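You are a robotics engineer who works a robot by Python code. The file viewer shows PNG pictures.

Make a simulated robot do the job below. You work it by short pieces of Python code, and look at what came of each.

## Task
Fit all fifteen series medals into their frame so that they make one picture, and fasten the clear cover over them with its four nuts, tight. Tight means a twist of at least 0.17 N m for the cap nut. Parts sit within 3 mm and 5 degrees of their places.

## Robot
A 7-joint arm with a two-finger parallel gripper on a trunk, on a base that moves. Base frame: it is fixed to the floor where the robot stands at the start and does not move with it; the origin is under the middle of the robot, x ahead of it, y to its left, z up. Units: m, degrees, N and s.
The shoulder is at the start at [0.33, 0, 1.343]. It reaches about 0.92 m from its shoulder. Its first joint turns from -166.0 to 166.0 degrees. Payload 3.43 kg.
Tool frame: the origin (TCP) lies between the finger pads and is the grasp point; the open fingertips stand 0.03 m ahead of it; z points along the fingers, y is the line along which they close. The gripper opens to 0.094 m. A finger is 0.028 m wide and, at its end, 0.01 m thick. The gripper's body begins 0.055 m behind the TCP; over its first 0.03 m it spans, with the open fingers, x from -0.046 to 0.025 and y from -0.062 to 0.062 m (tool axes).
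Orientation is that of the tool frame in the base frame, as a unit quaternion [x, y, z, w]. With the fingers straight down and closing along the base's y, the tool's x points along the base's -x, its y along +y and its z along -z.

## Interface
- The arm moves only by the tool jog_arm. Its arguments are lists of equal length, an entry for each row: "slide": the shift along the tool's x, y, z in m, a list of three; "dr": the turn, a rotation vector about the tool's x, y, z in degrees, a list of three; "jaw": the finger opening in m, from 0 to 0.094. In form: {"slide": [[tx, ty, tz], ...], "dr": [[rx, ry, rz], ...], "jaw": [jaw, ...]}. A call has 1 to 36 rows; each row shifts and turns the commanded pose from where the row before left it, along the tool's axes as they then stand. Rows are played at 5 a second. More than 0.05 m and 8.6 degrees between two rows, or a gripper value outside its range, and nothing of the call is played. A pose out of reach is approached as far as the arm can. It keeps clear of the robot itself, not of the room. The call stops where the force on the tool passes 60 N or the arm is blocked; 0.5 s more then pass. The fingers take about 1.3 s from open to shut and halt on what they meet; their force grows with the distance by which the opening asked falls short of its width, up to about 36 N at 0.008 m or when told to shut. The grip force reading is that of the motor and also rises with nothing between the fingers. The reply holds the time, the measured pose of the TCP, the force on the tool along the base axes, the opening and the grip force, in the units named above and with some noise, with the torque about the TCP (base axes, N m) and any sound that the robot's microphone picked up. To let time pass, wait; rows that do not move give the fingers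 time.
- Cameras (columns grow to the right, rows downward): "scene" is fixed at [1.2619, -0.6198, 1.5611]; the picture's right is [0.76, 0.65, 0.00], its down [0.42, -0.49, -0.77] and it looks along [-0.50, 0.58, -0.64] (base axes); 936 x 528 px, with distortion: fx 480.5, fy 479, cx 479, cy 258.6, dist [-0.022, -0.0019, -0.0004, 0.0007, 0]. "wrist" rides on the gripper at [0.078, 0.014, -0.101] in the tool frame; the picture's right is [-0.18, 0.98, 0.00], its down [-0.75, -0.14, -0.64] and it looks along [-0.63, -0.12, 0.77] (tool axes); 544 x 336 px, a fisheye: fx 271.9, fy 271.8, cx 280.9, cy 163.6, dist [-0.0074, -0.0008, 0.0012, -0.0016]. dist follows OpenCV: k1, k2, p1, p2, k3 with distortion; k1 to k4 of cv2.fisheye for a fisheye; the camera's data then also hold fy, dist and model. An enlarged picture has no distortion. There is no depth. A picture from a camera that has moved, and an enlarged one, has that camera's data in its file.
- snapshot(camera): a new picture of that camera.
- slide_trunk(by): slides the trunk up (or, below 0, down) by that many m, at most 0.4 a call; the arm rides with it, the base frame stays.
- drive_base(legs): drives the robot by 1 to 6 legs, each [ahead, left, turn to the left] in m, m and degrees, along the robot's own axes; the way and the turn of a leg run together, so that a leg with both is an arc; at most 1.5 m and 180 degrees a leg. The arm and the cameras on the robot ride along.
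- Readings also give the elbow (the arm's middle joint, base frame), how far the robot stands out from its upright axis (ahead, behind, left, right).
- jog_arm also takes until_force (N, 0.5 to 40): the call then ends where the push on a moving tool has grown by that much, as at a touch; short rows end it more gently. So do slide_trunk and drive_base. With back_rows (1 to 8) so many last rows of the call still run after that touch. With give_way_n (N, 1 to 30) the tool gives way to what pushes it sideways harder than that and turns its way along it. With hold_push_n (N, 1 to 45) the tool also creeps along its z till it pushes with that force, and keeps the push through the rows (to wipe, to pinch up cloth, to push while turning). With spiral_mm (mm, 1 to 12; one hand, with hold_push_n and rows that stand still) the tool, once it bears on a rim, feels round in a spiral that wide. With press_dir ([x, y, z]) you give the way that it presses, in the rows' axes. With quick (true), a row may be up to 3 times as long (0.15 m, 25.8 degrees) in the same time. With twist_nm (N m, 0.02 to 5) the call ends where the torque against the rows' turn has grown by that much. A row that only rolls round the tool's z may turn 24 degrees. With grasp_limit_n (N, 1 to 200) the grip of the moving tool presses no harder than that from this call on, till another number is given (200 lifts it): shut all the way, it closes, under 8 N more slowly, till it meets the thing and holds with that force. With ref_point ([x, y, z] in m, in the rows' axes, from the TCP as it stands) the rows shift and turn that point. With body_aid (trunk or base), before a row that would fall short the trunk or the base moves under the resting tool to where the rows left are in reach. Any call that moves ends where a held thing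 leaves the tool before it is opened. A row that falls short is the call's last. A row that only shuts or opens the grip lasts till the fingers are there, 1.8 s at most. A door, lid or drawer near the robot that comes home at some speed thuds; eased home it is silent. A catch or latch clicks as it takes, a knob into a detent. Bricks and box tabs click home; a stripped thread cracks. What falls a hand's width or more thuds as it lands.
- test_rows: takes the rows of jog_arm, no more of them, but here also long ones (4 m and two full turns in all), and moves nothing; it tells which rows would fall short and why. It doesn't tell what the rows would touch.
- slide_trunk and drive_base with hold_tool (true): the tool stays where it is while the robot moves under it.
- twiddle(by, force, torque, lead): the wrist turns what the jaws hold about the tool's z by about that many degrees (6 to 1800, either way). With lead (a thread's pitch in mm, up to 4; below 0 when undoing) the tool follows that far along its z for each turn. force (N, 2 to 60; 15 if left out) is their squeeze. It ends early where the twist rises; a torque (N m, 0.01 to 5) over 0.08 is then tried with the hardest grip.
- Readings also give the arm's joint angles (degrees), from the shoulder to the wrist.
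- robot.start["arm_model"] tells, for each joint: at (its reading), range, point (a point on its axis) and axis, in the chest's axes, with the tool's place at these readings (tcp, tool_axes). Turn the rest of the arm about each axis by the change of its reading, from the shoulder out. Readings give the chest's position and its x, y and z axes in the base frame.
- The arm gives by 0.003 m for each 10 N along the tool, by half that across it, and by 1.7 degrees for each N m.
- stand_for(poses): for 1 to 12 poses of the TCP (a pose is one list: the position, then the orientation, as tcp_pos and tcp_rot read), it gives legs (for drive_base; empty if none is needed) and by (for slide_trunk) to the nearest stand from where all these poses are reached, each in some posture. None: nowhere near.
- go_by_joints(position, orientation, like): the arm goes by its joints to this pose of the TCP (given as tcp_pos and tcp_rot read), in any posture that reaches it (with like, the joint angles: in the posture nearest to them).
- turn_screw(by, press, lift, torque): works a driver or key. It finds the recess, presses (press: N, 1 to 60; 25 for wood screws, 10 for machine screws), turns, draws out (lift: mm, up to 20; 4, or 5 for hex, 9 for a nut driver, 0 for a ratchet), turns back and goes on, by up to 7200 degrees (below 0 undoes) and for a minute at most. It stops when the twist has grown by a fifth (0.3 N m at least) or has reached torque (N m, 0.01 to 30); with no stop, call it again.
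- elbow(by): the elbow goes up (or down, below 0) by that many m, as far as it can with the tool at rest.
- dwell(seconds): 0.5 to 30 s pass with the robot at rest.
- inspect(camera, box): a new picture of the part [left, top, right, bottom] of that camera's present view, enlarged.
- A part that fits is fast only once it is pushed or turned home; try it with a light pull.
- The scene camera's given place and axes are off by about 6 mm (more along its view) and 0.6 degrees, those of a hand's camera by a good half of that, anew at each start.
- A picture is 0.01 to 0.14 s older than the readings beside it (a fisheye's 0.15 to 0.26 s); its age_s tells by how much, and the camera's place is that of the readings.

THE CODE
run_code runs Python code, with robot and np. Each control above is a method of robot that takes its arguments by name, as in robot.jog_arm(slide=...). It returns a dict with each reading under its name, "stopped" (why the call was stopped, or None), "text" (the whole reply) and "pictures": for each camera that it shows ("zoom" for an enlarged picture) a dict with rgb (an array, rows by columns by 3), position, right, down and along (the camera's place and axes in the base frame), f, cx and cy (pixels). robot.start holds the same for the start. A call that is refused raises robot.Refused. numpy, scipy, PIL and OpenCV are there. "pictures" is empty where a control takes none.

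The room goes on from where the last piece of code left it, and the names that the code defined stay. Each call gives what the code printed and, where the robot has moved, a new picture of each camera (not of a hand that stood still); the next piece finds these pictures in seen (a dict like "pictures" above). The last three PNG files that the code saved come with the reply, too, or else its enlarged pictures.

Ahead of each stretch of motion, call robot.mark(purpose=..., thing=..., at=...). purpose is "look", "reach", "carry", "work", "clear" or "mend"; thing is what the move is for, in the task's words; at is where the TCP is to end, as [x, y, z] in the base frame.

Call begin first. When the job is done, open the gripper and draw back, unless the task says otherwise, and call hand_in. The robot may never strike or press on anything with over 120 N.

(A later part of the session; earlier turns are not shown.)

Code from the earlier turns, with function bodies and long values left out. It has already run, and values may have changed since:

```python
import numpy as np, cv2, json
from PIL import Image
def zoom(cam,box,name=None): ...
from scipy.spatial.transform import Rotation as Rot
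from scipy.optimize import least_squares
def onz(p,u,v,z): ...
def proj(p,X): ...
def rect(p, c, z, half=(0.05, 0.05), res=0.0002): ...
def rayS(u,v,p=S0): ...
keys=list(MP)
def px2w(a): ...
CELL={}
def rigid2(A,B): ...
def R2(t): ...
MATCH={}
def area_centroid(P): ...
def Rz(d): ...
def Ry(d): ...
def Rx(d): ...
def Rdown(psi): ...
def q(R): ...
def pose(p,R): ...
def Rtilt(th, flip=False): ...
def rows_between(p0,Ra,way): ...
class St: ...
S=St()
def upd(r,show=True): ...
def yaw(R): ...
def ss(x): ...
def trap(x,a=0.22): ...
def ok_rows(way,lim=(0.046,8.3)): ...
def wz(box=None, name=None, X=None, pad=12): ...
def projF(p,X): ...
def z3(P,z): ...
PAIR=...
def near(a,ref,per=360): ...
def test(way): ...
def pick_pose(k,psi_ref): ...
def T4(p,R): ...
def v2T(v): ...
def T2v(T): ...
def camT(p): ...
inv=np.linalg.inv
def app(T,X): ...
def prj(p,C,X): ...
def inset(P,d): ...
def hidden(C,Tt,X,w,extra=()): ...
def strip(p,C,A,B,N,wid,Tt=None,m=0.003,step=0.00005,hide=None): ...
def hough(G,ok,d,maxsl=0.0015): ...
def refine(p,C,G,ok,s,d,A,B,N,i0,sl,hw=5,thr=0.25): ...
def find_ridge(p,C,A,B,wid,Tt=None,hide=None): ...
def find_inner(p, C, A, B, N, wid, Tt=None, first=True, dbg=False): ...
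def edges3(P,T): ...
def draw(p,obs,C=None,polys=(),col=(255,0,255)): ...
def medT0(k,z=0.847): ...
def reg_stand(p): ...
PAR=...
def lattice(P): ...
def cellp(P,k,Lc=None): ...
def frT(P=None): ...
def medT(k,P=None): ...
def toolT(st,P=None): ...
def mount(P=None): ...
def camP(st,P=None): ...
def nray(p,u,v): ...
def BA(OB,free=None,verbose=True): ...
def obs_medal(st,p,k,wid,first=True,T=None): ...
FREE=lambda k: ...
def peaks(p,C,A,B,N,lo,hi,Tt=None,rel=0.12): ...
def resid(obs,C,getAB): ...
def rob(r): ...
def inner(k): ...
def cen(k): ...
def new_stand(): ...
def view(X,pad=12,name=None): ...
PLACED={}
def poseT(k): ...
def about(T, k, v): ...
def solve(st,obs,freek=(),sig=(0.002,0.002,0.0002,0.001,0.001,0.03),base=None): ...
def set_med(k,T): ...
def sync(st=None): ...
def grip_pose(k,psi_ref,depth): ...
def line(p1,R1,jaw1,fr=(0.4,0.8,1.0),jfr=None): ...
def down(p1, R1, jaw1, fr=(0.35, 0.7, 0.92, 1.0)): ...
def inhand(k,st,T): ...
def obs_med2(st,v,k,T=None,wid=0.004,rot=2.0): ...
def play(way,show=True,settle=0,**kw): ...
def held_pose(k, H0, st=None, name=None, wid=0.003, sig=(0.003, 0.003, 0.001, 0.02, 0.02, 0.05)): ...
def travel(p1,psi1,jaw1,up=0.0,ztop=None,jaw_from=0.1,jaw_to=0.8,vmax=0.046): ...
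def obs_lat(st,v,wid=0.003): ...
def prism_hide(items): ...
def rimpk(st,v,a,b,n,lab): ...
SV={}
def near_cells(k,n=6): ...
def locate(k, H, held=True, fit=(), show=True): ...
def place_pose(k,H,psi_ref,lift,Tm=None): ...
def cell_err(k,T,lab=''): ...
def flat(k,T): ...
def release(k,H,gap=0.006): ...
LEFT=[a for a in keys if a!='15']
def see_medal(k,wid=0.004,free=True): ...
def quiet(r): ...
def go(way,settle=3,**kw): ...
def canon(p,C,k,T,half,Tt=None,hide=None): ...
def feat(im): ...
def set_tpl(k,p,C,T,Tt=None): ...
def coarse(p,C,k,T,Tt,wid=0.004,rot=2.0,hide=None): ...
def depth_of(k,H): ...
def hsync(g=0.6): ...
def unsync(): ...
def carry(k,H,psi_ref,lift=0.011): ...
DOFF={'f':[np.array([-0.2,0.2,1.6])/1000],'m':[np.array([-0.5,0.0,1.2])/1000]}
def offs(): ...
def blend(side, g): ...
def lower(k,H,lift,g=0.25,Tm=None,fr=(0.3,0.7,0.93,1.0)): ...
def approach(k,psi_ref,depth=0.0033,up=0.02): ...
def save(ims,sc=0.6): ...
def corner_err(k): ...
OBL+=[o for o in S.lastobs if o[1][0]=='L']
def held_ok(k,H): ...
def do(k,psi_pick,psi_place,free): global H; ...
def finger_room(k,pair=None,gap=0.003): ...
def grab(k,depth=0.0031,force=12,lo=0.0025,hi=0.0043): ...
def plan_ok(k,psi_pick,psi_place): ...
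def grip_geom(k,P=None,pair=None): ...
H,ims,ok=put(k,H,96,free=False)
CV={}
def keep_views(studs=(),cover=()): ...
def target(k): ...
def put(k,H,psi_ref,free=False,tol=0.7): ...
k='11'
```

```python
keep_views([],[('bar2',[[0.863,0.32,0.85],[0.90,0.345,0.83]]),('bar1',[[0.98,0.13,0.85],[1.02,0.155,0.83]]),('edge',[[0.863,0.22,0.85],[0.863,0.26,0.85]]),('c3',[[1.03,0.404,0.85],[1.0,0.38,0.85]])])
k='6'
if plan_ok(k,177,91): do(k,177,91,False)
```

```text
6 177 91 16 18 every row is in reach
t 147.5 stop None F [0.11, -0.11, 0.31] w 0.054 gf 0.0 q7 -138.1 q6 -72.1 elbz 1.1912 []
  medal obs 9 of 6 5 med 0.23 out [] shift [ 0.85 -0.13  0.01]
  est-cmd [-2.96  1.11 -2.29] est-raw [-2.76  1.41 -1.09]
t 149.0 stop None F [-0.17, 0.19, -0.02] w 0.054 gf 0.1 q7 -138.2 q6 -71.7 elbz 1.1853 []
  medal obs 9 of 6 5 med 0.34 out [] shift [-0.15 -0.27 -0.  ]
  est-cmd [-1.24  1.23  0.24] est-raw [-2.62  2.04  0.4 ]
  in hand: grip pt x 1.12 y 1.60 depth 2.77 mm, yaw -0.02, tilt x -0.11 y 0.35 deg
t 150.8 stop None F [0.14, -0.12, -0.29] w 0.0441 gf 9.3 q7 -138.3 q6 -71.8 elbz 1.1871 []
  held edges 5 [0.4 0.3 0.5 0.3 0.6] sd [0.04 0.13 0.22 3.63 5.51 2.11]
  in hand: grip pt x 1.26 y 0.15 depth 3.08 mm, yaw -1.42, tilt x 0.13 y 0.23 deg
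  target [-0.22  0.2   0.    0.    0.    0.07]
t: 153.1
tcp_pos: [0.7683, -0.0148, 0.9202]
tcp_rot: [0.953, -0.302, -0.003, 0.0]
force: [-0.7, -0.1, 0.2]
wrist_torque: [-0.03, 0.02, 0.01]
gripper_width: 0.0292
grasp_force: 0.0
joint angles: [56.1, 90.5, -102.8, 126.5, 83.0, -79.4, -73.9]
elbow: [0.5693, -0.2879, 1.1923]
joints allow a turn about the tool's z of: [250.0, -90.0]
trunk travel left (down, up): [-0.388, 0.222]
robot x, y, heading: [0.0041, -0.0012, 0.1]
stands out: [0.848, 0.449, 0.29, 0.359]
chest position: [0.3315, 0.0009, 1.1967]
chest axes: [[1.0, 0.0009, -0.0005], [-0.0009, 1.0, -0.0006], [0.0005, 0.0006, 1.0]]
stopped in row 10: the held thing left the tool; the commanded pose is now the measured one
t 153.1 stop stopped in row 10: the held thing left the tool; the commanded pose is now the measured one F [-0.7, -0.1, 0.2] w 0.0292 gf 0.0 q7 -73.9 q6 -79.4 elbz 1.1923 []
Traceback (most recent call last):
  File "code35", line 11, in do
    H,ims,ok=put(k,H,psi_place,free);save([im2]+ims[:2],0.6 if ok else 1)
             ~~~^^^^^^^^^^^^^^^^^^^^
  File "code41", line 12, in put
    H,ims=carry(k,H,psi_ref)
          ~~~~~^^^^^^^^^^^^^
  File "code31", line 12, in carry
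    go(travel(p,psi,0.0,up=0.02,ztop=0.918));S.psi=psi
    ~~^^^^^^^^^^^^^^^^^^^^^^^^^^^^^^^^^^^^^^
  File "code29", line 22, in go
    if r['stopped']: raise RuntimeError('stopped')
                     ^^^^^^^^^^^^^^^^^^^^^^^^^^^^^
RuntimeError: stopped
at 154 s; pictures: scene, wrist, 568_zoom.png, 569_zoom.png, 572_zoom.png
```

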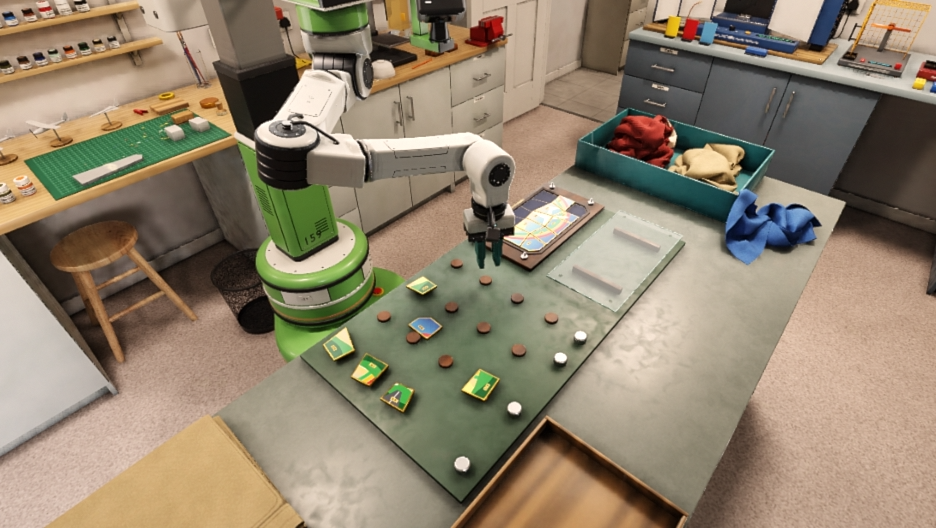

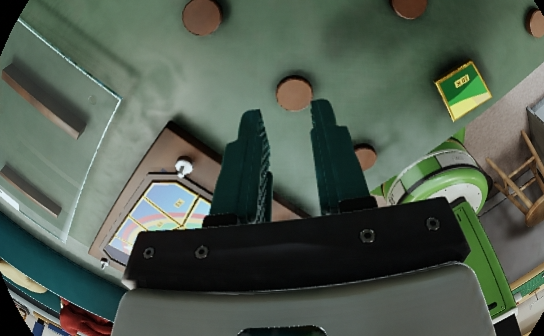

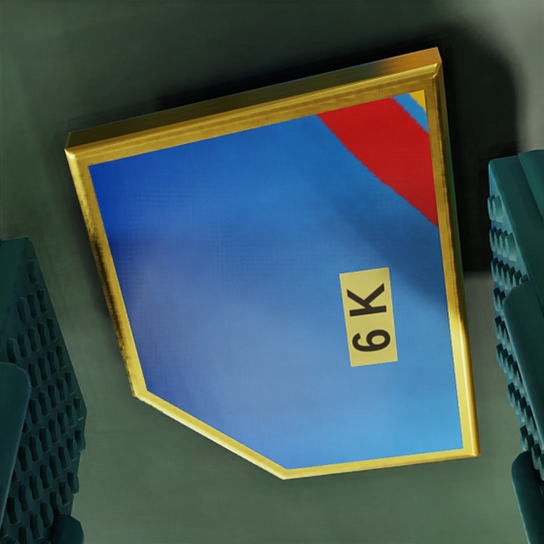

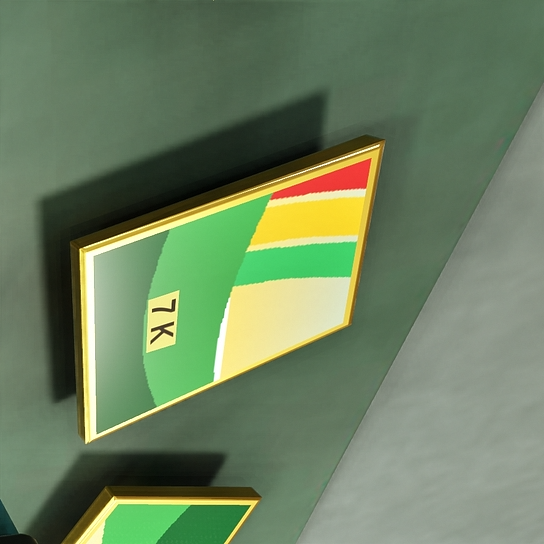

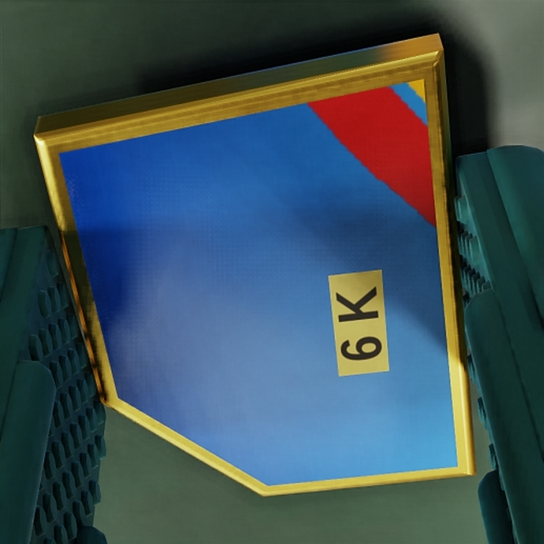

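```python
v6=zoom('scene',[355,288,495,368],'a.png')
print(onz(v6,468,263,0.838))
for kk in ['15','4','14','13','9','16','8','3','11','6']:
    gc,d,w,al=grip_geom(kk,inset(cellp(PAR,kk),0.0005));print(kk,round(w*1000,1),round(al,1))
```

```text
[ 0.75760315 -0.1988809   0.838     ]
15 46.2 0.3
4 56.5 1.0
14 49.6 3.5
13 48.5 1.3
9 56.2 4.5
16 47.1 2.5
8 49.2 12.2
3 36.5 1.8
11 48.6 11.4
6 44.6 2.4
at 155 s; pictures: a.png
```

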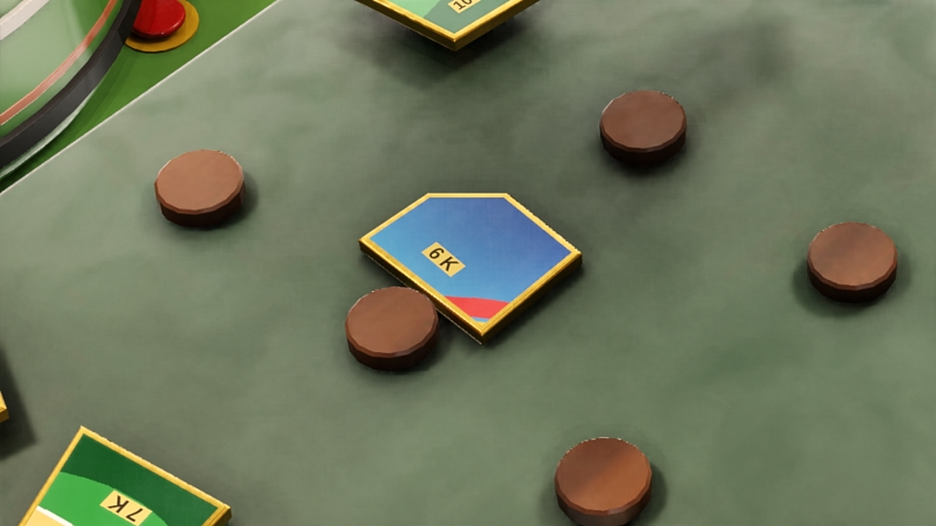

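```python
DZ={}
def medT(k,P=None):
    P=P or PAR;v=P['m'+k];c,s=np.cos(v[2]),np.sin(v[2]);return T4([v[0],v[1],P['mz'][0]+DZ.get(k,0)],[[c,-s,0],[s,c,0],[0,0,1]])
def grip_geom(k,P=None,pair=None):
    if P is None: P=CELL[MATCH[k][1]]
    A,g=area_centroid(P);n=len(P);i,j=pair or PAIR[k]
    def nrm(i):
        a,b=P[i],P[(i+1)%n];d=(b-a)/np.linalg.norm(b-a);nn=np.array([d[1],-d[0]]);return nn*np.sign(nn@(a-g))
    ni,nj=nrm(i),nrm(j);al=np.degrees(np.arccos(min(1,-ni@nj)))
    u=ni-nj;u/=np.linalg.norm(u);w=np.array([-u[1],u[0]]);w*=np.sign(w@(ni+nj))
    o=0 if al<1.2 else min(11,14-min(28,0.5/np.tan(np.radians(al/2)))/3)
    c=g+w*0.001*o
    di=ni@(P[i]-c)/(ni@u);dj=nj@(P[j]-c)/(nj@-u)
    c=c+u*(di-dj)/2
    return c,np.degrees(np.arctan2(u[1],u[0]))%180,di+dj+0.028*np.tan(np.radians(al/2)),al
def onzC(p,C,u,v,z):
    d=C[:3,:3]@nray(p,u,v);return C[:3,3]+d*(z-C[2,3])/d[2]
k='6';old6=PAR['m6'].copy();DZ['6']=-0.009;PAIR['6']=(1,4);LEFT.append('6')
# stand height from the scene picture: top centre against the place where the medal's centroid was
c_old=app(medT('6'),np.r_[cen('6'),0]);print('old centroid',c_old,[onzC(v6,camP('s'),392,322,z).round(4) for z in (0.8393,)])
T=medT('6');c=onzC(v6,camP('s'),472,250,0.8365);T[:3,3]+=c-app(T,np.r_[cen('6'),0])
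T1=coarse(v6,camP('s'),k,T,None,0.008,15.0);print(T2v(inv(T)@T1));set_med(k,T1)
Image.fromarray(draw(v6,[],camP('s'),[app(T1,z3(inner(k),0))])[150:380,320:620]).save('b.png')
S.psi=near(yaw(S.mR),140);print(S.psi,grip_pose(k,88,0.004))
S.raw=T4(S.mp-np.array(S.moff),Rdown(S.psi));S.p=S.mp.copy();S.R=S.mR.copy();S.raw[:3,:3]=S.mR;S.jaw=S.r['gripper_width']
p,psi,w=grip_pose(k,88,0.0042)
robot.mark(purpose='mend',thing='6K medal',at=p.tolist())
unsync();S.jaw=0.0
way=travel(p+[0,0,0.021],psi,w+0.012,up=0,ztop=0.918,jaw_from=-0.3,jaw_to=0.6);print(len(way))
go(way,settle=4);S.psi=psi
st=new_stand();v=view(app(medT(k),z3(inner(k),0)),pad=20)
H,im=held_pose(k,inv(toolT(st))@medT(k),wid=0.006,sig=(0.005,0.005,0.005,0.005,0.005,0.05));T=toolT(st)@H;print(app(T,np.r_[cen(k),0]),app(medT(k),np.r_[cen(k),0]));save([im],0.8)
```

```text
old centroid [ 0.7623214  -0.2391843   0.83653511] [array([ 0.7596, -0.2367,  0.8393])]
[-2.50841597e-07  2.00133738e-04  0.00000000e+00  0.00000000e+00
  0.00000000e+00 -2.61799388e-06]
144.83410291697945 (array([ 0.75440326, -0.18978728,  0.86253511]), np.float64(87.47416040916153), np.float64(0.05529904952444857))
11
t 157.8 stop None F [0.1, -0.16, -0.3] w 0.0677 gf 0.1 q7 -41.7 q6 -76.5 elbz 1.172 []
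  held edges 5 [0.5 0.3 0.1 0.2 0.7] sd [0.12 0.05 0.22 4.22 3.65 2.54]
  in hand: grip pt x -1.14 y -2.18 depth -16.63 mm, yaw -0.25, tilt x -0.14 y 0.38 deg
[ 0.75655677 -0.19919391  0.83597792] [ 0.75520535 -0.19931042  0.83653511]
at 158 s; pictures: scene, wrist, b.png, a.png
```

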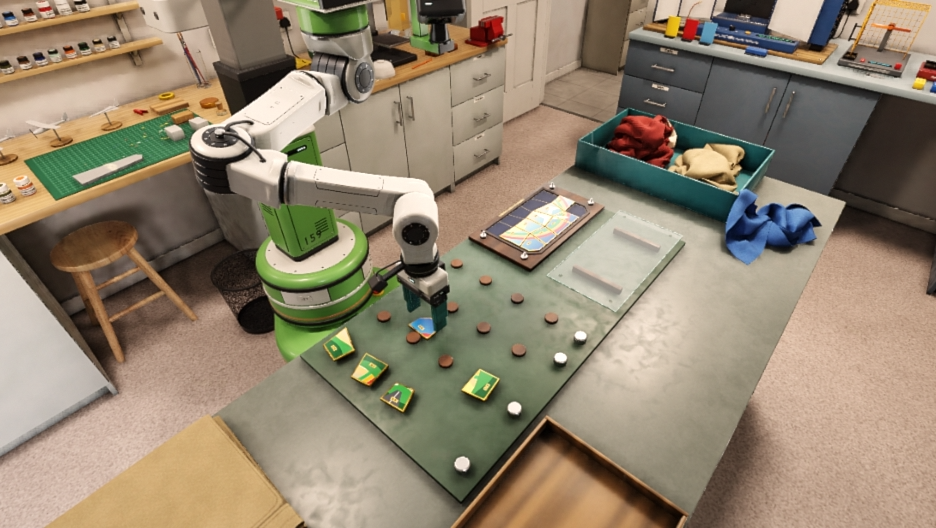

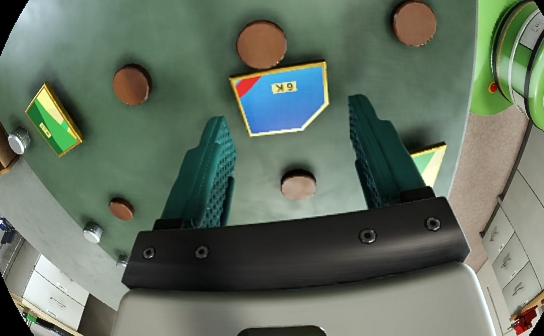

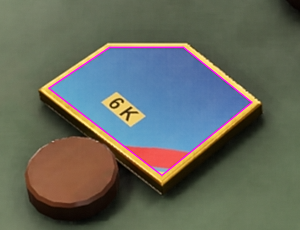

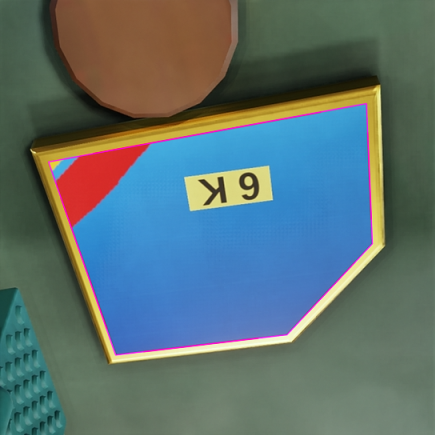

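```python
DZ['6']=T[2,3]*0+app(T,np.r_[cen(k),0])[2]-PAR['mz'][0];set_med(k,T)
def grab(k,depth=0.0040,force=16,lo=0.0035,hi=0.0052):
    blend('m',0.45);p,psi,w=grip_pose(k,S.psi,depth)
    go(down(p,Rdown(psi),S.jaw,(0.35,0.75,0.95,1.0)));S.psi=psi
    good,im=see_medal(k,0.003);st=new_stand();H=inhand(k,st,medT(k));DOFF['m'].append(offs())
    c=app(H,np.r_[grip_geom(k,inset(cellp(PAR,k),0.0005))[0],0])
    if not good: return None,im
    way=[]
    if not lo<0.03-c[2]<hi or abs(c[1])>0.0013 or abs(c[0])>0.003:
        blend('m',0.8);p,psi,w=grip_pose(k,S.psi,depth);way=line(p,Rdown(psi),S.jaw,(0.5,1.0));print('  small correction')
    last=way[-1] if way else (S.p,S.R)
    go(way+[(last[0],last[1],0.0)],settle=3,grasp_limit_n=force)
    H,im=held_pose(k,H);LEFT.remove(k);return H,im
def lift_check(k,H,h=0.012):
    robot.mark(purpose='carry',thing=k+'K medal',at=(app(frT(),np.r_[cen(k),0.036])).tolist())
    go(line(S.p+[0,0,h],S.R,0.0,(0.2,0.6,1.0)));return held_pose(k,H)
def held_ok(k,H):
    n=-H[:3,2];d=depth_of(k,H);c=app(H,np.r_[grip_geom(k,inset(cellp(PAR,k),0.0005))[0],0])
    return abs(n[:2]).max()<0.02 and 0.0031<d<0.0056 and abs(c[1])<0.0006 and S.r['grasp_force']>8
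H,im=grab(k);ims=[im]
if H is not None and held_ok(k,H): H,im=lift_check(k,H,0.015);ims.append(im)
save(ims)
```

```text
t 159.3 stop None F [0.0, -0.03, 0.08] w 0.0677 gf 0.1 q7 -42.1 q6 -75.6 elbz 1.1576 []
  medal obs 9 of 6 5 med 0.86 out [] shift [-0.25 -0.07  0.15]
  est-cmd [-0.48 -2.36  0.92] est-raw [-1.4  -2.05  1.65]
  in hand: grip pt x -2.33 y 0.02 depth 3.09 mm, yaw -0.29, tilt x -0.06 y 0.35 deg
  small correction
t 161.4 stop None F [-0.7, -0.07, 1.28] w 0.0547 gf 14.1 q7 -41.4 q6 -75.7 elbz 1.1538 []
  held edges 5 [0.5 0.3 0.2 0.4 0.6] sd [0.12 0.05 0.19 6.22 4.29 2.93]
  in hand: grip pt x -0.76 y 0.09 depth 3.92 mm, yaw 0.31, tilt x -0.18 y 0.52 deg
t 162.7 stop None F [-0.22, -0.02, -0.7] w 0.0547 gf 13.9 q7 -41.3 q6 -76.7 elbz 1.1651 []
  held edges 5 [0.4 0.3 0.2 0.4 0.6] sd [0.12 0.05 0.19 6.25 4.29 2.93]
  in hand: grip pt x -0.73 y 0.08 depth 3.98 mm, yaw 0.33, tilt x -0.15 y 0.57 deg
at 163 s; pictures: scene, wrist, a.png
```

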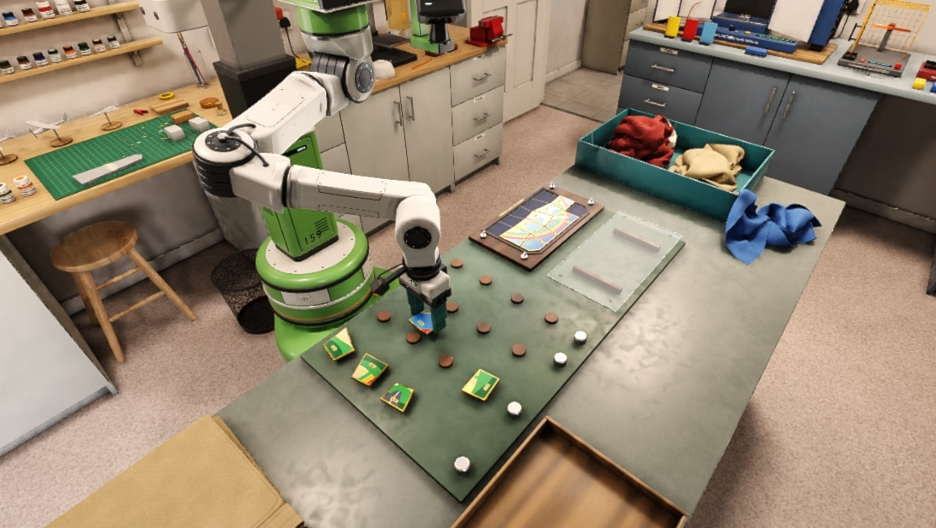

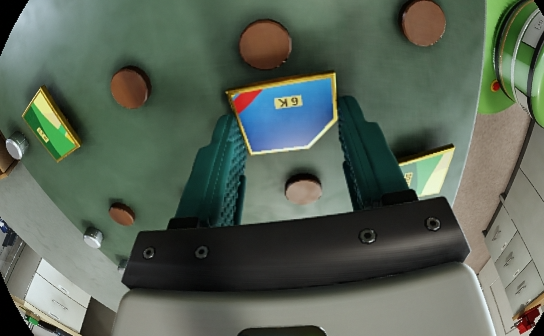

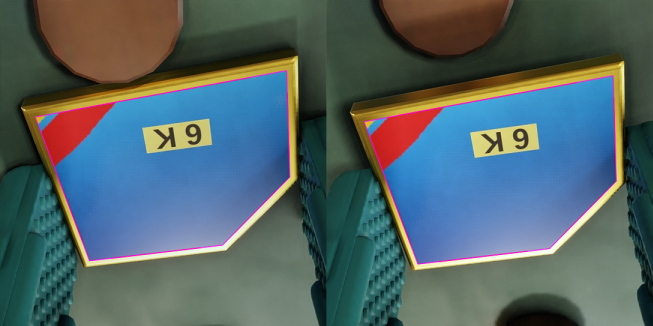

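```python
def carry(k,H,psi_ref,lift=0.011):
    unsync();p,psi=place_pose(k,H,psi_ref,lift)
    robot.mark(purpose='carry',thing=k+'K medal',at=(p-[0,0,0.007]).tolist())
    go(travel(p,psi,0.0,up=0.012,ztop=0.914,vmax=0.038));S.psi=psi
    return locate(k,H)
def release(k,H,gap=0.0055):
    st=new_stand();T=toolT(st)@H;w=S.r['gripper_width']
    robot.mark(purpose='clear',thing=k+'K medal',at=(S.p+[0,0,0.03]).tolist())
    go([(S.p,S.R,w+gap)],settle=2)
    PLACED[k]=flat(k,T)
    _,ims=locate(k,H,held=False,fit=(k,))
    e=cell_err(k,S.Ts[k],'placed');S.last=S.Ts[k];PLACED[k]=flat(k,S.Ts[k])
    return e,ims
H,ims,ok=put(k,H,2,free=False);save(ims[:2],0.6 if ok else 1)
```

```text
target [-0.22  0.2   0.    0.    0.    0.07]
t 167.4 stop None F [-0.11, 0.1, -0.92] w 0.0547 gf 13.7 q7 90.3 q6 -87.2 elbz 1.1163 []
  held edges 5 [0.4 0.1 0.3 0.4 0.5] sd [0.12 0.05 0.19 6.23 4.28 2.92]
  in hand: grip pt x -0.72 y 0.10 depth 4.03 mm, yaw 0.34, tilt x -0.18 y 0.60 deg
  frame obs 22 lat 1 med 0.22 out []
  held 6 vs cell: dx 1.81 dy -2.60 lift 11.49 mm, yaw 0.39, tilt 0.45 -0.43 deg
  est-cmd [ 1.68 -2.51  0.49] est-raw [ 1.88 -2.21  1.69] est-read [-0.28 -0.34 -0.47]
t 168.9 stop None F [-0.18, -0.03, 2.86] w 0.0547 gf 13.1 q7 90.9 q6 -87.0 elbz 1.1153 []
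  held edges 5 [0.4 0.2 0.3 0.4 0.6] sd [0.12 0.05 0.19 6.25 4.29 2.93]
  in hand: grip pt x -0.75 y 0.06 depth 3.86 mm, yaw 0.33, tilt x -0.12 y 0.59 deg
  frame obs 25 lat 2 med 0.26 out []
  held 6 vs cell: dx -0.27 dy -1.03 lift 4.27 mm, yaw -0.12, tilt 0.25 -0.33 deg
  est-cmd [-0.18 -1.07 -0.18] est-raw [-0.4  -1.62  2.12] est-read [-0.73 -0.03 -0.19]
t 170.2 stop None F [1.53, -0.67, 3.06] w 0.0547 gf 13.5 q7 91.0 q6 -87.0 elbz 1.1142 []
  held edges 5 [0.4 0.2 0.3 0.4 0.5] sd [0.12 0.05 0.19 6.24 4.29 2.93]
  in hand: grip pt x -0.75 y 0.06 depth 3.86 mm, yaw 0.33, tilt x -0.12 y 0.59 deg
  frame obs 25 lat 2 med 0.34 out []
  held 6 vs cell: dx -0.35 dy 0.45 lift 4.18 mm, yaw -0.06, tilt 0.27 -0.46 deg
  est-cmd [-0.29  0.37 -0.39] est-raw [-0.73 -1.05  1.78] est-read [-0.28 -0.14 -0.83]
  corner err 0.35
t 171.9 stop None F [-0.19, -0.92, 0.75] w 0.0611 gf 0.7 q7 90.9 q6 -87.2 elbz 1.1114 []
  frame obs 30 lat 2 med 0.37 out []
  est-cmd [-0.59  0.7  -0.35] est-raw [-1.03 -0.72  1.82] est-read [-0.38 -0.21 -0.77]
  placed 6 vs cell: dx -0.39 dy 0.18 lift 0.03 mm, yaw 0.03, tilt 0.26 -0.17 deg
at 172 s; pictures: scene, wrist, a.png
```

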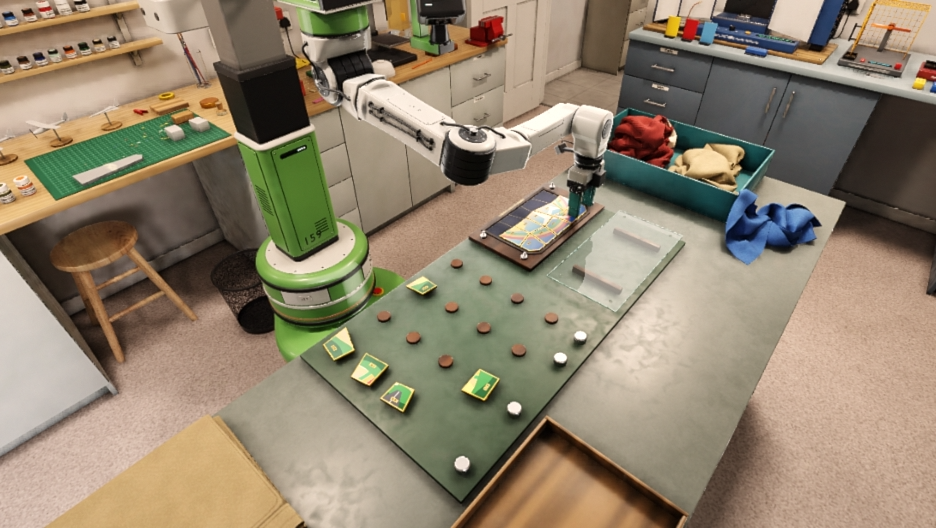

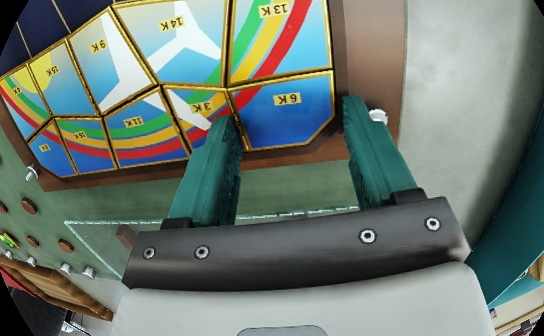

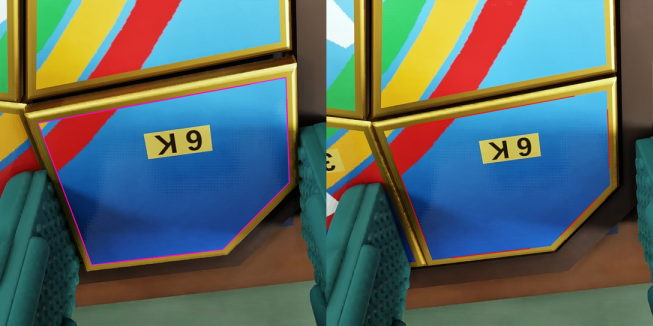

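```python
keep_views([(1,1),(1,-1)])
def put(k,H,psi_ref,free=False,tol=0.7):
    tv=target(k);Tm=about(frT(),k,tv);te=np.r_[tv[:3]*1000,np.degrees(tv[3:])];print('  target',te.round(2))
    H,ims=carry(k,H,psi_ref)
    if abs(S.err[:2]).max()>4 or abs(S.err[3:]).max()>2.5: print('CHECK');return H,ims,False
    lift=0.0006 if free else depth_of(k,H)+0.0011
    H,ims=lower(k,H,lift,g=0.35,Tm=Tm);S.err=S.err-te
    for i in range(2):
        if corner_err(k)<tol and S.err[2]<lift*1000+1.3: break
        lift2=min(lift,S.err[2]/1000)-0.0003 if free else lift
        H,ims=lower(k,H,lift2,g=0.85,fr=(0.4,0.8,1.0),Tm=Tm);S.err=S.err-te
    print('  corner err %.2f'%corner_err(k))
    if corner_err(k)>tol+0.25: return H,ims,False
    e,ims2=release(k,H);return H,[ims[0],ims2[-1]],True
def do(k,psi_pick,psi_place,free=False):
    global H
    good,im=approach(k,psi_pick,0.004)
    if not good: save([im],1);return
    H,im2=grab(k)
    if H is None or not held_ok(k,H): print('CHECK grip');save([im,im2],1);return
    H0=H;H,im2=lift_check(k,H,0.008)
    if not held_ok(k,H) or abs(T2v(inv(H0)@H)[3:]).max()>0.012: print('CHECK lift');save([im,im2],1);return
    H,ims,ok=put(k,H,psi_place,free);save([im2]+ims[:2],0.6 if ok else 1)
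k='7'
if plan_ok(k,11,92): do(k,11,92)
```

```text
7 11 92 21 21 every row is in reach
t 176.8 stop None F [0.0, 0.05, 0.03] w 0.0646 gf 0.1 q7 8.6 q6 -81.0 elbz 1.1439 []
  medal obs 8 of 7 4 med 0.43 out [] shift [ 1.35 -0.06 -0.01]
  est-cmd [-1.58 -2.92  1.35] est-raw [-1.38 -2.62  2.55]
t 178.3 stop None F [-0.01, -0.08, -0.11] w 0.0646 gf 0.0 q7 8.5 q6 -80.4 elbz 1.1348 []
  medal obs 7 of 7 4 med 0.38 out [] shift [-0.03  0.04 -0.07]
  est-cmd [-0.01 -1.51  0.88] est-raw [-1.28 -2.5   2.53]
  in hand: grip pt x -0.04 y 1.68 depth 3.13 mm, yaw 0.04, tilt x 0.48 y 0.29 deg
  small correction
t 180.6 stop None F [-0.17, 0.03, -0.08] w 0.0542 gf 14.2 q7 8.7 q6 -80.4 elbz 1.1354 []
  held edges 4 [0.4 0.4 0.8 0.4] sd [0.05 0.12 0.21 4.54 5.86 2.38]
  in hand: grip pt x 0.09 y 0.00 depth 4.02 mm, yaw 0.05, tilt x 0.38 y 0.41 deg
t 181.9 stop None F [0.13, -0.15, -1.56] w 0.0542 gf 13.8 q7 8.8 q6 -80.4 elbz 1.1424 []
  held edges 4 [0.4 0.3 0.6 0.3] sd [0.05 0.12 0.21 4.51 5.85 2.36]
  in hand: grip pt x 0.10 y -0.02 depth 3.97 mm, yaw 0.05, tilt x 0.44 y 0.42 deg
  target [-0.19 -0.03  0.    0.    0.    0.  ]
t 187.4 stop None F [-0.27, 0.04, -1.06] w 0.0542 gf 14.0 q7 18.6 q6 -85.9 elbz 1.1243 []
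  held edges 4 [1.  0.6 4.6 0.5] sd [0.05 0.12 0.22 4.53 6.55 2.86]
  in hand: grip pt x 1.40 y -0.08 depth 3.94 mm, yaw -0.26, tilt x 1.04 y 0.13 deg
  frame obs 15 lat 0 med 0.35 out []
  held 7 vs cell: dx 1.58 dy -3.36 lift 7.64 mm, yaw -0.11, tilt -1.34 -0.12 deg
  est-cmd [ 1.39 -1.94 -3.47] est-raw [ 1.59 -1.64 -2.27] est-read [ 1.08 -1.16 -0.51]
t 188.9 stop None F [-0.13, 0.03, 0.65] w 0.0542 gf 13.7 q7 19.0 q6 -85.8 elbz 1.1213 []
  held edges 4 [0.3 0.1 0.6 0.1] sd [0.05 0.12 0.2  4.05 5.5  2.33]
  in hand: grip pt x 0.30 y -0.03 depth 3.12 mm, yaw -0.11, tilt x 3.21 y 0.27 deg
  frame obs 15 lat 0 med 0.45 out []
  held 7 vs cell: dx -0.01 dy -0.38 lift 4.05 mm, yaw -0.07, tilt -3.54 -0.25 deg
  est-cmd [ 0.09 -1.33 -0.55] est-raw [ 0.2  -2.09  0.25] est-read [-0.12 -1.01 -0.51]
  corner err 0.44
t 190.2 stop None F [-0.32, -0.2, 0.87] w 0.06 gf 0.1 q7 18.9 q6 -85.8 elbz 1.1213 []
  frame obs 20 lat 0 med 0.45 out []
  est-cmd [-0.05 -1.27 -0.4 ] est-raw [ 0.07 -2.03  0.41] est-read [-0.07 -0.87 -0.77]
  placed 7 vs cell: dx -0.17 dy -0.79 lift -0.14 mm, yaw -0.07, tilt -0.07 0.01 deg
at 190 s; pictures: scene, wrist, a.png
```

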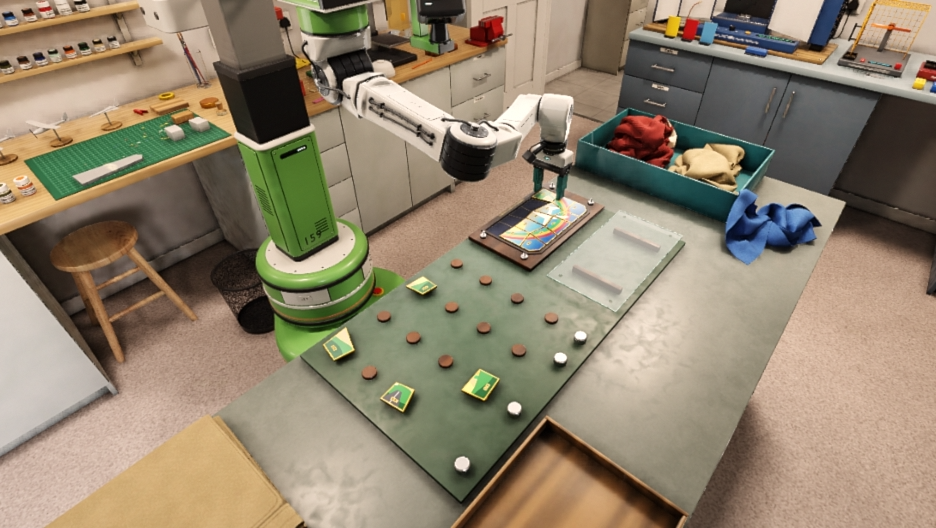

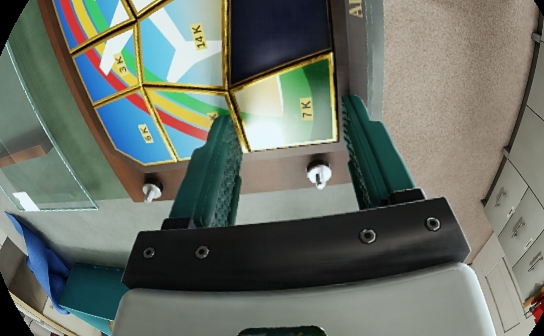

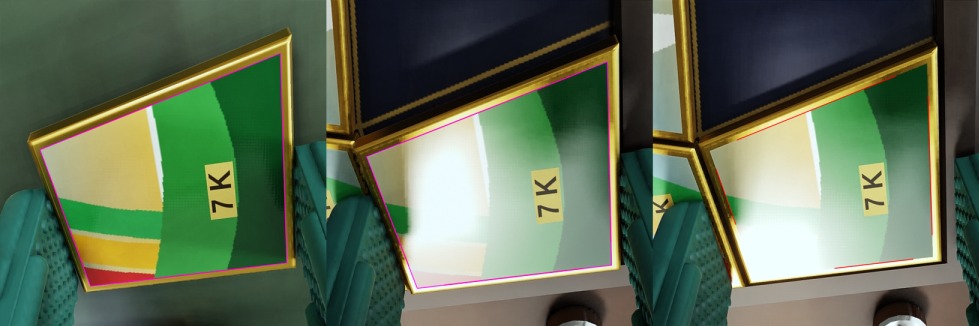

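```python
keep_views([(1,1),(-1,1)],[('c2',[[0.863,0.404,0.85],[0.885,0.385,0.85]])])
def travel(p1,psi1,jaw1,up=0.0,ztop=None,jaw_from=0.1,jaw_to=0.8,vmax=0.046):
    p0=S.p.copy();p1=np.array(p1,float);psi0=near(yaw(S.R),S.psi);j0=S.jaw
    tilt0=Rot.from_matrix(Rdown(psi0).T@S.R).as_rotvec();za=p0[2]+up;zt=max(za,p1[2]) if ztop is None else ztop
    for n in range(4,80):
        way=[]
        if up>0: way=[(p0+[0,0,up*f],S.R,j0) for f in (0.3,1.0)]
        nd=2 if zt-p1[2]>0.008 else 0
        for i in range(1,n+nd+1):
            s=min(i/n,1);h=float(trap(s,min(0.35,3.5/n)));p=p0+(p1-p0)*h
            p[2]=za+(zt-za)*np.sin(min(i/2,1)*np.pi/2)+(p1[2]-zt)*ss((i-(n+nd-5))/5)
            R=Rdown(psi0+(psi1-psi0)*h)@Rot.from_rotvec(tilt0*(1-h)).as_matrix()
            way.append((p,R,j0+(jaw1-j0)*float(ss((s-jaw_from)/(jaw_to-jaw_from)))))
        if ok_rows(way,(vmax,8.3)): break
    return way
def carry(k,H,psi_ref,lift=0.013):
    unsync();p,psi=place_pose(k,H,psi_ref,lift)
    robot.mark(purpose='carry',thing=k+'K medal',at=(p-[0,0,0.008]).tolist())
    go(travel(p,psi,0.0,up=0.012,ztop=0.914,vmax=0.038));S.psi=psi
    return locate(k,H)
def held_pose(k,H0,st=None,name=None,wid=0.003,sig=(0.003,0.003,0.002,0.05,0.05,0.05)):
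    st=st or new_stand();Tt=toolT(st);v=view(app(Tt@H0,z3(inner(k),0)),pad=12);T=Tt@H0;X=z3(inner(k),0);C=camP(st);G=T4(np.r_[cen(k),0],np.eye(3))
    def fit(T1,ws):
        for wd in ws:
            obs=obs_medal(st,v,k,wd,False,T1)
            if len(obs)<3: return None
            def f(x,sp=False):
                Tm=about(T,k,x);r=resid(obs,C,lambda ft:app(Tm,X[[ft[2],(ft[2]+1)%len(X)]]))
                return (r,Tm) if sp else np.r_[rob(r),x/np.array(sig)]
            sol=least_squares(f,T2v(inv(G)@inv(T)@T1@G),x_scale=0.001);r,T1=f(sol.x,True)
        return 2*sol.cost+6*(len(X)-len(obs)),T1,obs,r
    best=fit(coarse(v,C,k,T,Tt,wid,3.0),(0.0005,0.0005))
    if best is None or best[0]>4:
        gd=grip_geom(k,inset(cellp(PAR,k),0.0005))[1];u=np.radians(gd)
        for a in (2,-2,4,-4,6,-6):
            Ta=about(T,k,np.r_[0,0,-0.0004,np.radians(a)*np.cos(u),np.radians(a)*np.sin(u),0]);b=fit(coarse(v,C,k,Ta,Tt,wid,2.0),(0.0005,0.0005))
            if b is not None and (best is None or b[0]<best[0]-1.5): best=b
    c,T1,obs,r=best;print('  held edges',len(obs),np.abs(r).max(1).round(1))
    im=draw(v,[o[2] for o in obs],C,[app(T1,X)])
    if name: Image.fromarray(im).save(name)
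    return inhand(k,st,T1),im
k='12'
if plan_ok(k,164,84): do(k,164,84)
```

```text
12 163 83 23 22 every row is in reach
t 195.5 stop None F [-0.2, 0.04, -0.24] w 0.0594 gf 0.1 q7 -141.1 q6 -68.7 elbz 1.2093 []
  medal obs 8 of 12 4 med 0.31 out [] shift [ 0.67 -0.21  0.02]
  est-cmd [ 0.83 -2.81  0.03] est-raw [ 1.03 -2.51  1.23]
t 197.0 stop None F [-0.03, -0.37, -0.29] w 0.0594 gf 0.0 q7 -140.6 q6 -68.2 elbz 1.2024 []
  medal obs 7 of 12 4 med 0.24 out [] shift [0.09 0.29 0.04]
  est-cmd [-0.14 -0.21  1.02] est-raw [-0.47 -1.66  2.28]
  in hand: grip pt x 0.04 y -0.57 depth 2.98 mm, yaw -0.11, tilt x -0.07 y -0.06 deg
  small correction
t 199.1 stop None F [-0.34, 0.31, 0.81] w 0.0478 gf 13.6 q7 -140.6 q6 -68.3 elbz 1.2037 []
  held edges 4 [0.2 0.1 0.1 0.1]
  in hand: grip pt x -0.74 y -0.05 depth 4.53 mm, yaw -0.09, tilt x 0.09 y -0.06 deg
t 200.4 stop None F [-0.01, 0.02, -0.9] w 0.0478 gf 13.2 q7 -140.7 q6 -68.1 elbz 1.2116 []
  held edges 4 [0.2 0.1 0.1 0.1]
  in hand: grip pt x -0.75 y -0.08 depth 4.46 mm, yaw -0.08, tilt x 0.14 y -0.04 deg
  target [ 0.08 -0.34  0.    0.    0.   -0.08]
t 205.9 stop None F [0.18, -0.22, -1.28] w 0.0478 gf 13.2 q7 26.5 q6 -87.2 elbz 1.1195 []
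  held edges 4 [0.1 0.  0.1 0. ]
  in hand: grip pt x -0.74 y -0.08 depth 4.41 mm, yaw -0.09, tilt x 0.07 y -0.03 deg
  frame obs 20 lat 3 med 0.33 out [(('M', '14', 3), 8.8)]
  held 12 vs cell: dx -0.10 dy -2.40 lift 10.88 mm, yaw 0.29, tilt -0.32 -0.43 deg
  est-cmd [-0.23 -2.3  -2.05] est-raw [-0.03 -2.   -0.85] est-read [ 0.2   0.19 -0.14]
t 207.4 stop None F [0.35, 0.06, -0.97] w 0.0478 gf 13.5 q7 26.8 q6 -87.0 elbz 1.1182 []
  held edges 4 [0.2 0.1 0.1 0.1]
  in hand: grip pt x -0.76 y -0.08 depth 4.37 mm, yaw -0.08, tilt x 0.08 y 0.00 deg
  frame obs 19 lat 2 med 0.38 out [(('M', '14', 2), 10.0)]
  held 12 vs cell: dx 0.13 dy -1.89 lift 4.68 mm, yaw -0.20, tilt -0.36 -0.33 deg
  est-cmd [-0.13 -1.44 -0.76] est-raw [-0.48 -2.66  0.26] est-read [0.17 0.23 0.22]
t 208.7 stop None F [0.2, 0.43, -1.06] w 0.0478 gf 13.5 q7 26.9 q6 -87.1 elbz 1.1157 []
  held edges 4 [0.1 0.  0.1 0. ]
  in hand: grip pt x -0.74 y -0.08 depth 4.40 mm, yaw -0.09, tilt x 0.06 y -0.03 deg
  frame obs 21 lat 3 med 0.35 out [(('M', '7', 0), 4.9)]
  held 12 vs cell: dx 0.56 dy -0.01 lift 5.69 mm, yaw -0.26, tilt -0.36 -0.40 deg
  est-cmd [0.28 0.48 0.19] est-raw [-0.19 -2.    0.61] est-read [ 0.71 -0.35 -1.16]
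  corner err 0.68
t 210.1 stop None F [0.15, -0.11, -0.38] w 0.0539 gf 0.0 q7 26.8 q6 -87.1 elbz 1.1157 []
  frame obs 23 lat 2 med 0.22 out [(('M', '14', 0), 16.6)]
  est-cmd [0.59 0.49 0.81] est-raw [ 0.12 -1.99  1.23] est-read [ 0.68 -0.45 -0.28]
  placed 12 vs cell: dx 0.89 dy 0.16 lift -0.07 mm, yaw -0.28, tilt -0.18 0.01 deg
at 210 s; pictures: scene, wrist, a.png
```

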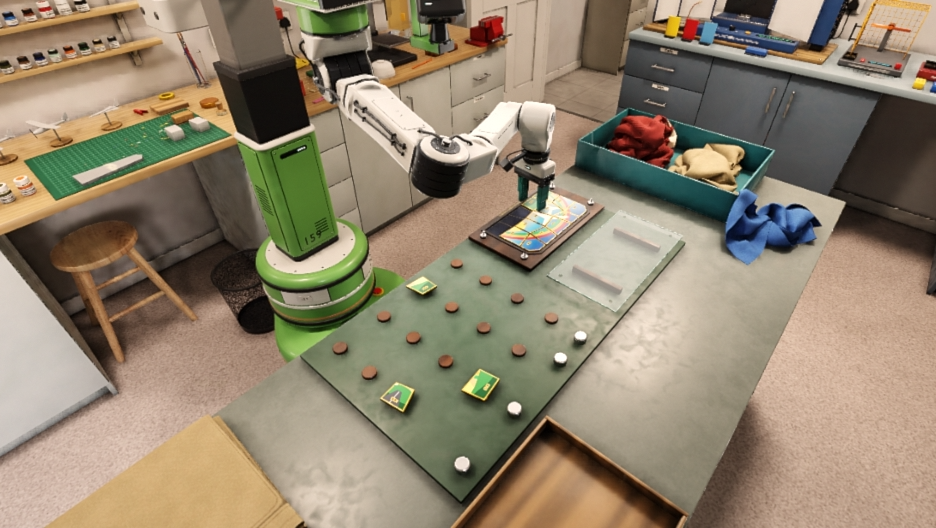

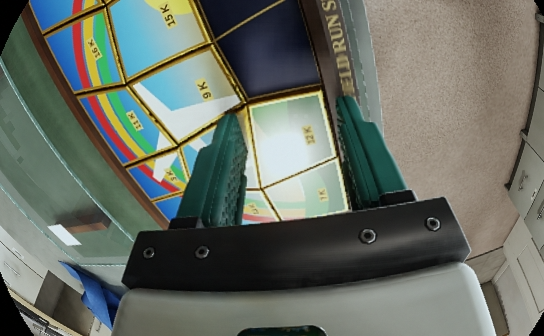

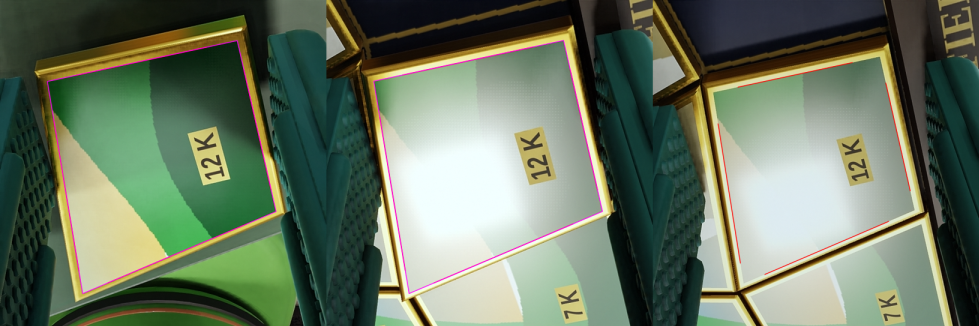

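```python
print(np.round(np.array(DOFF['m'][-4:])*1000,1),np.round(np.array(DOFF['f'][-4:])*1000,1))
DOFF['m']=DOFF['m'][-3:]+[np.array([-0.8,-1.8,2.6])/1000];DOFF['f']=[np.array([-0.1,-2.1,0.7])/1000]*3;S.moff=[-0.0001,-0.002,0.0007]
keep_views([],[('bar2',[[0.863,0.32,0.85],[0.90,0.345,0.83]])])
PAIR['5']=(1,3);k='5'
if plan_ok(k,103,4): do(k,103,4)
```

```text
[[-2.6  2.   0.4]
 [-1.4 -2.1  1.7]
 [-1.3 -2.5  2.5]
 [-0.5 -1.7  2.3]] [[-0.8  0.5  2.6]
 [-0.4 -1.6  2.1]
 [ 0.2 -2.1  0.3]
 [-0.5 -2.7  0.3]]
5 103 5 22 21 every row is in reach
t 215.2 stop None F [-0.08, 0.15, -0.19] w 0.0555 gf 0.0 q7 -87.2 q6 -78.0 elbz 1.161 []
  medal obs 4 of 5 4 med 0.41 out [] shift [0.8  0.78 0.02]
  est-cmd [-1.22 -0.13  1.14] est-raw [-1.32 -2.13  1.84]
t 216.7 stop None F [-0.32, -0.11, -0.38] w 0.0555 gf 0.0 q7 -87.3 q6 -77.2 elbz 1.1534 []
  medal obs 4 of 5 4 med 0.33 out [] shift [ 0.53 -0.66 -0.01]
  est-cmd [ 0.54 -0.22  0.17] est-raw [-0.6  -2.28  2.25]
  in hand: grip pt x 0.36 y 0.22 depth 3.83 mm, yaw 0.00, tilt x -0.15 y 0.22 deg
t 218.5 stop None F [-0.11, -0.13, 0.09] w 0.0443 gf 12.8 q7 -87.5 q6 -77.4 elbz 1.1482 []
  held edges 4 [0.1 0.3 0.1 0.3]
  in hand: grip pt x 0.11 y 0.06 depth 3.88 mm, yaw 0.21, tilt x -0.11 y 0.49 deg
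t 219.8 stop None F [-0.14, 0.03, -0.41] w 0.0443 gf 13.8 q7 -87.2 q6 -78.0 elbz 1.1554 []
  held edges 4 [0.1 0.3 0.1 0.3]
  in hand: grip pt x 0.10 y 0.06 depth 3.88 mm, yaw 0.21, tilt x -0.11 y 0.49 deg
  target [-0.11  0.1   0.    0.    0.   -0.02]
t 225.3 stop None F [0.02, 0.14, -0.65] w 0.0443 gf 13.6 q7 100.5 q6 -93.8 elbz 1.0856 []
  held edges 4 [0.  0.2 0.  0.1]
  in hand: grip pt x 0.08 y 0.07 depth 3.89 mm, yaw 0.21, tilt x -0.07 y 0.51 deg
  frame obs 15 lat 2 med 0.32 out []
  held 5 vs cell: dx 1.32 dy -2.33 lift 13.50 mm, yaw 0.21, tilt 0.30 -0.30 deg
  est-cmd [ 1.16 -2.22  0.53] est-raw [ 1.06 -4.22  1.23] est-read [-0.92 -0.33 -0.29]
t 226.8 stop None F [-0.17, 0.16, -0.75] w 0.0443 gf 13.5 q7 100.6 q6 -92.8 elbz 1.0862 []
  held edges 4 [0.  0.2 0.1 0.1]
  in hand: grip pt x 0.08 y 0.07 depth 3.88 mm, yaw 0.21, tilt x -0.06 y 0.50 deg
  frame obs 14 lat 2 med 0.31 out []
  held 5 vs cell: dx 0.40 dy 0.11 lift 5.45 mm, yaw 0.21, tilt 0.32 -0.21 deg
  est-cmd [0.42 0.13 0.5 ] est-raw [ 0.72 -2.71  1.38] est-read [-0.66 -0.08 -0.23]
  corner err 0.62
t 228.8 stop None F [0.19, -0.06, -0.06] w 0.0496 gf 0.0 q7 100.5 q6 -92.8 elbz 1.0862 []
  frame obs 20 lat 2 med 0.24 out []
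  est-cmd [ 0.58 -0.2   0.33] est-raw [ 0.89 -3.04  1.22] est-read [-0.41 -0.28  0.33]
  placed 5 vs cell: dx 0.44 dy 0.15 lift -0.05 mm, yaw 0.22, tilt 0.34 -0.04 deg
at 229 s; pictures: scene, wrist, a.png
```

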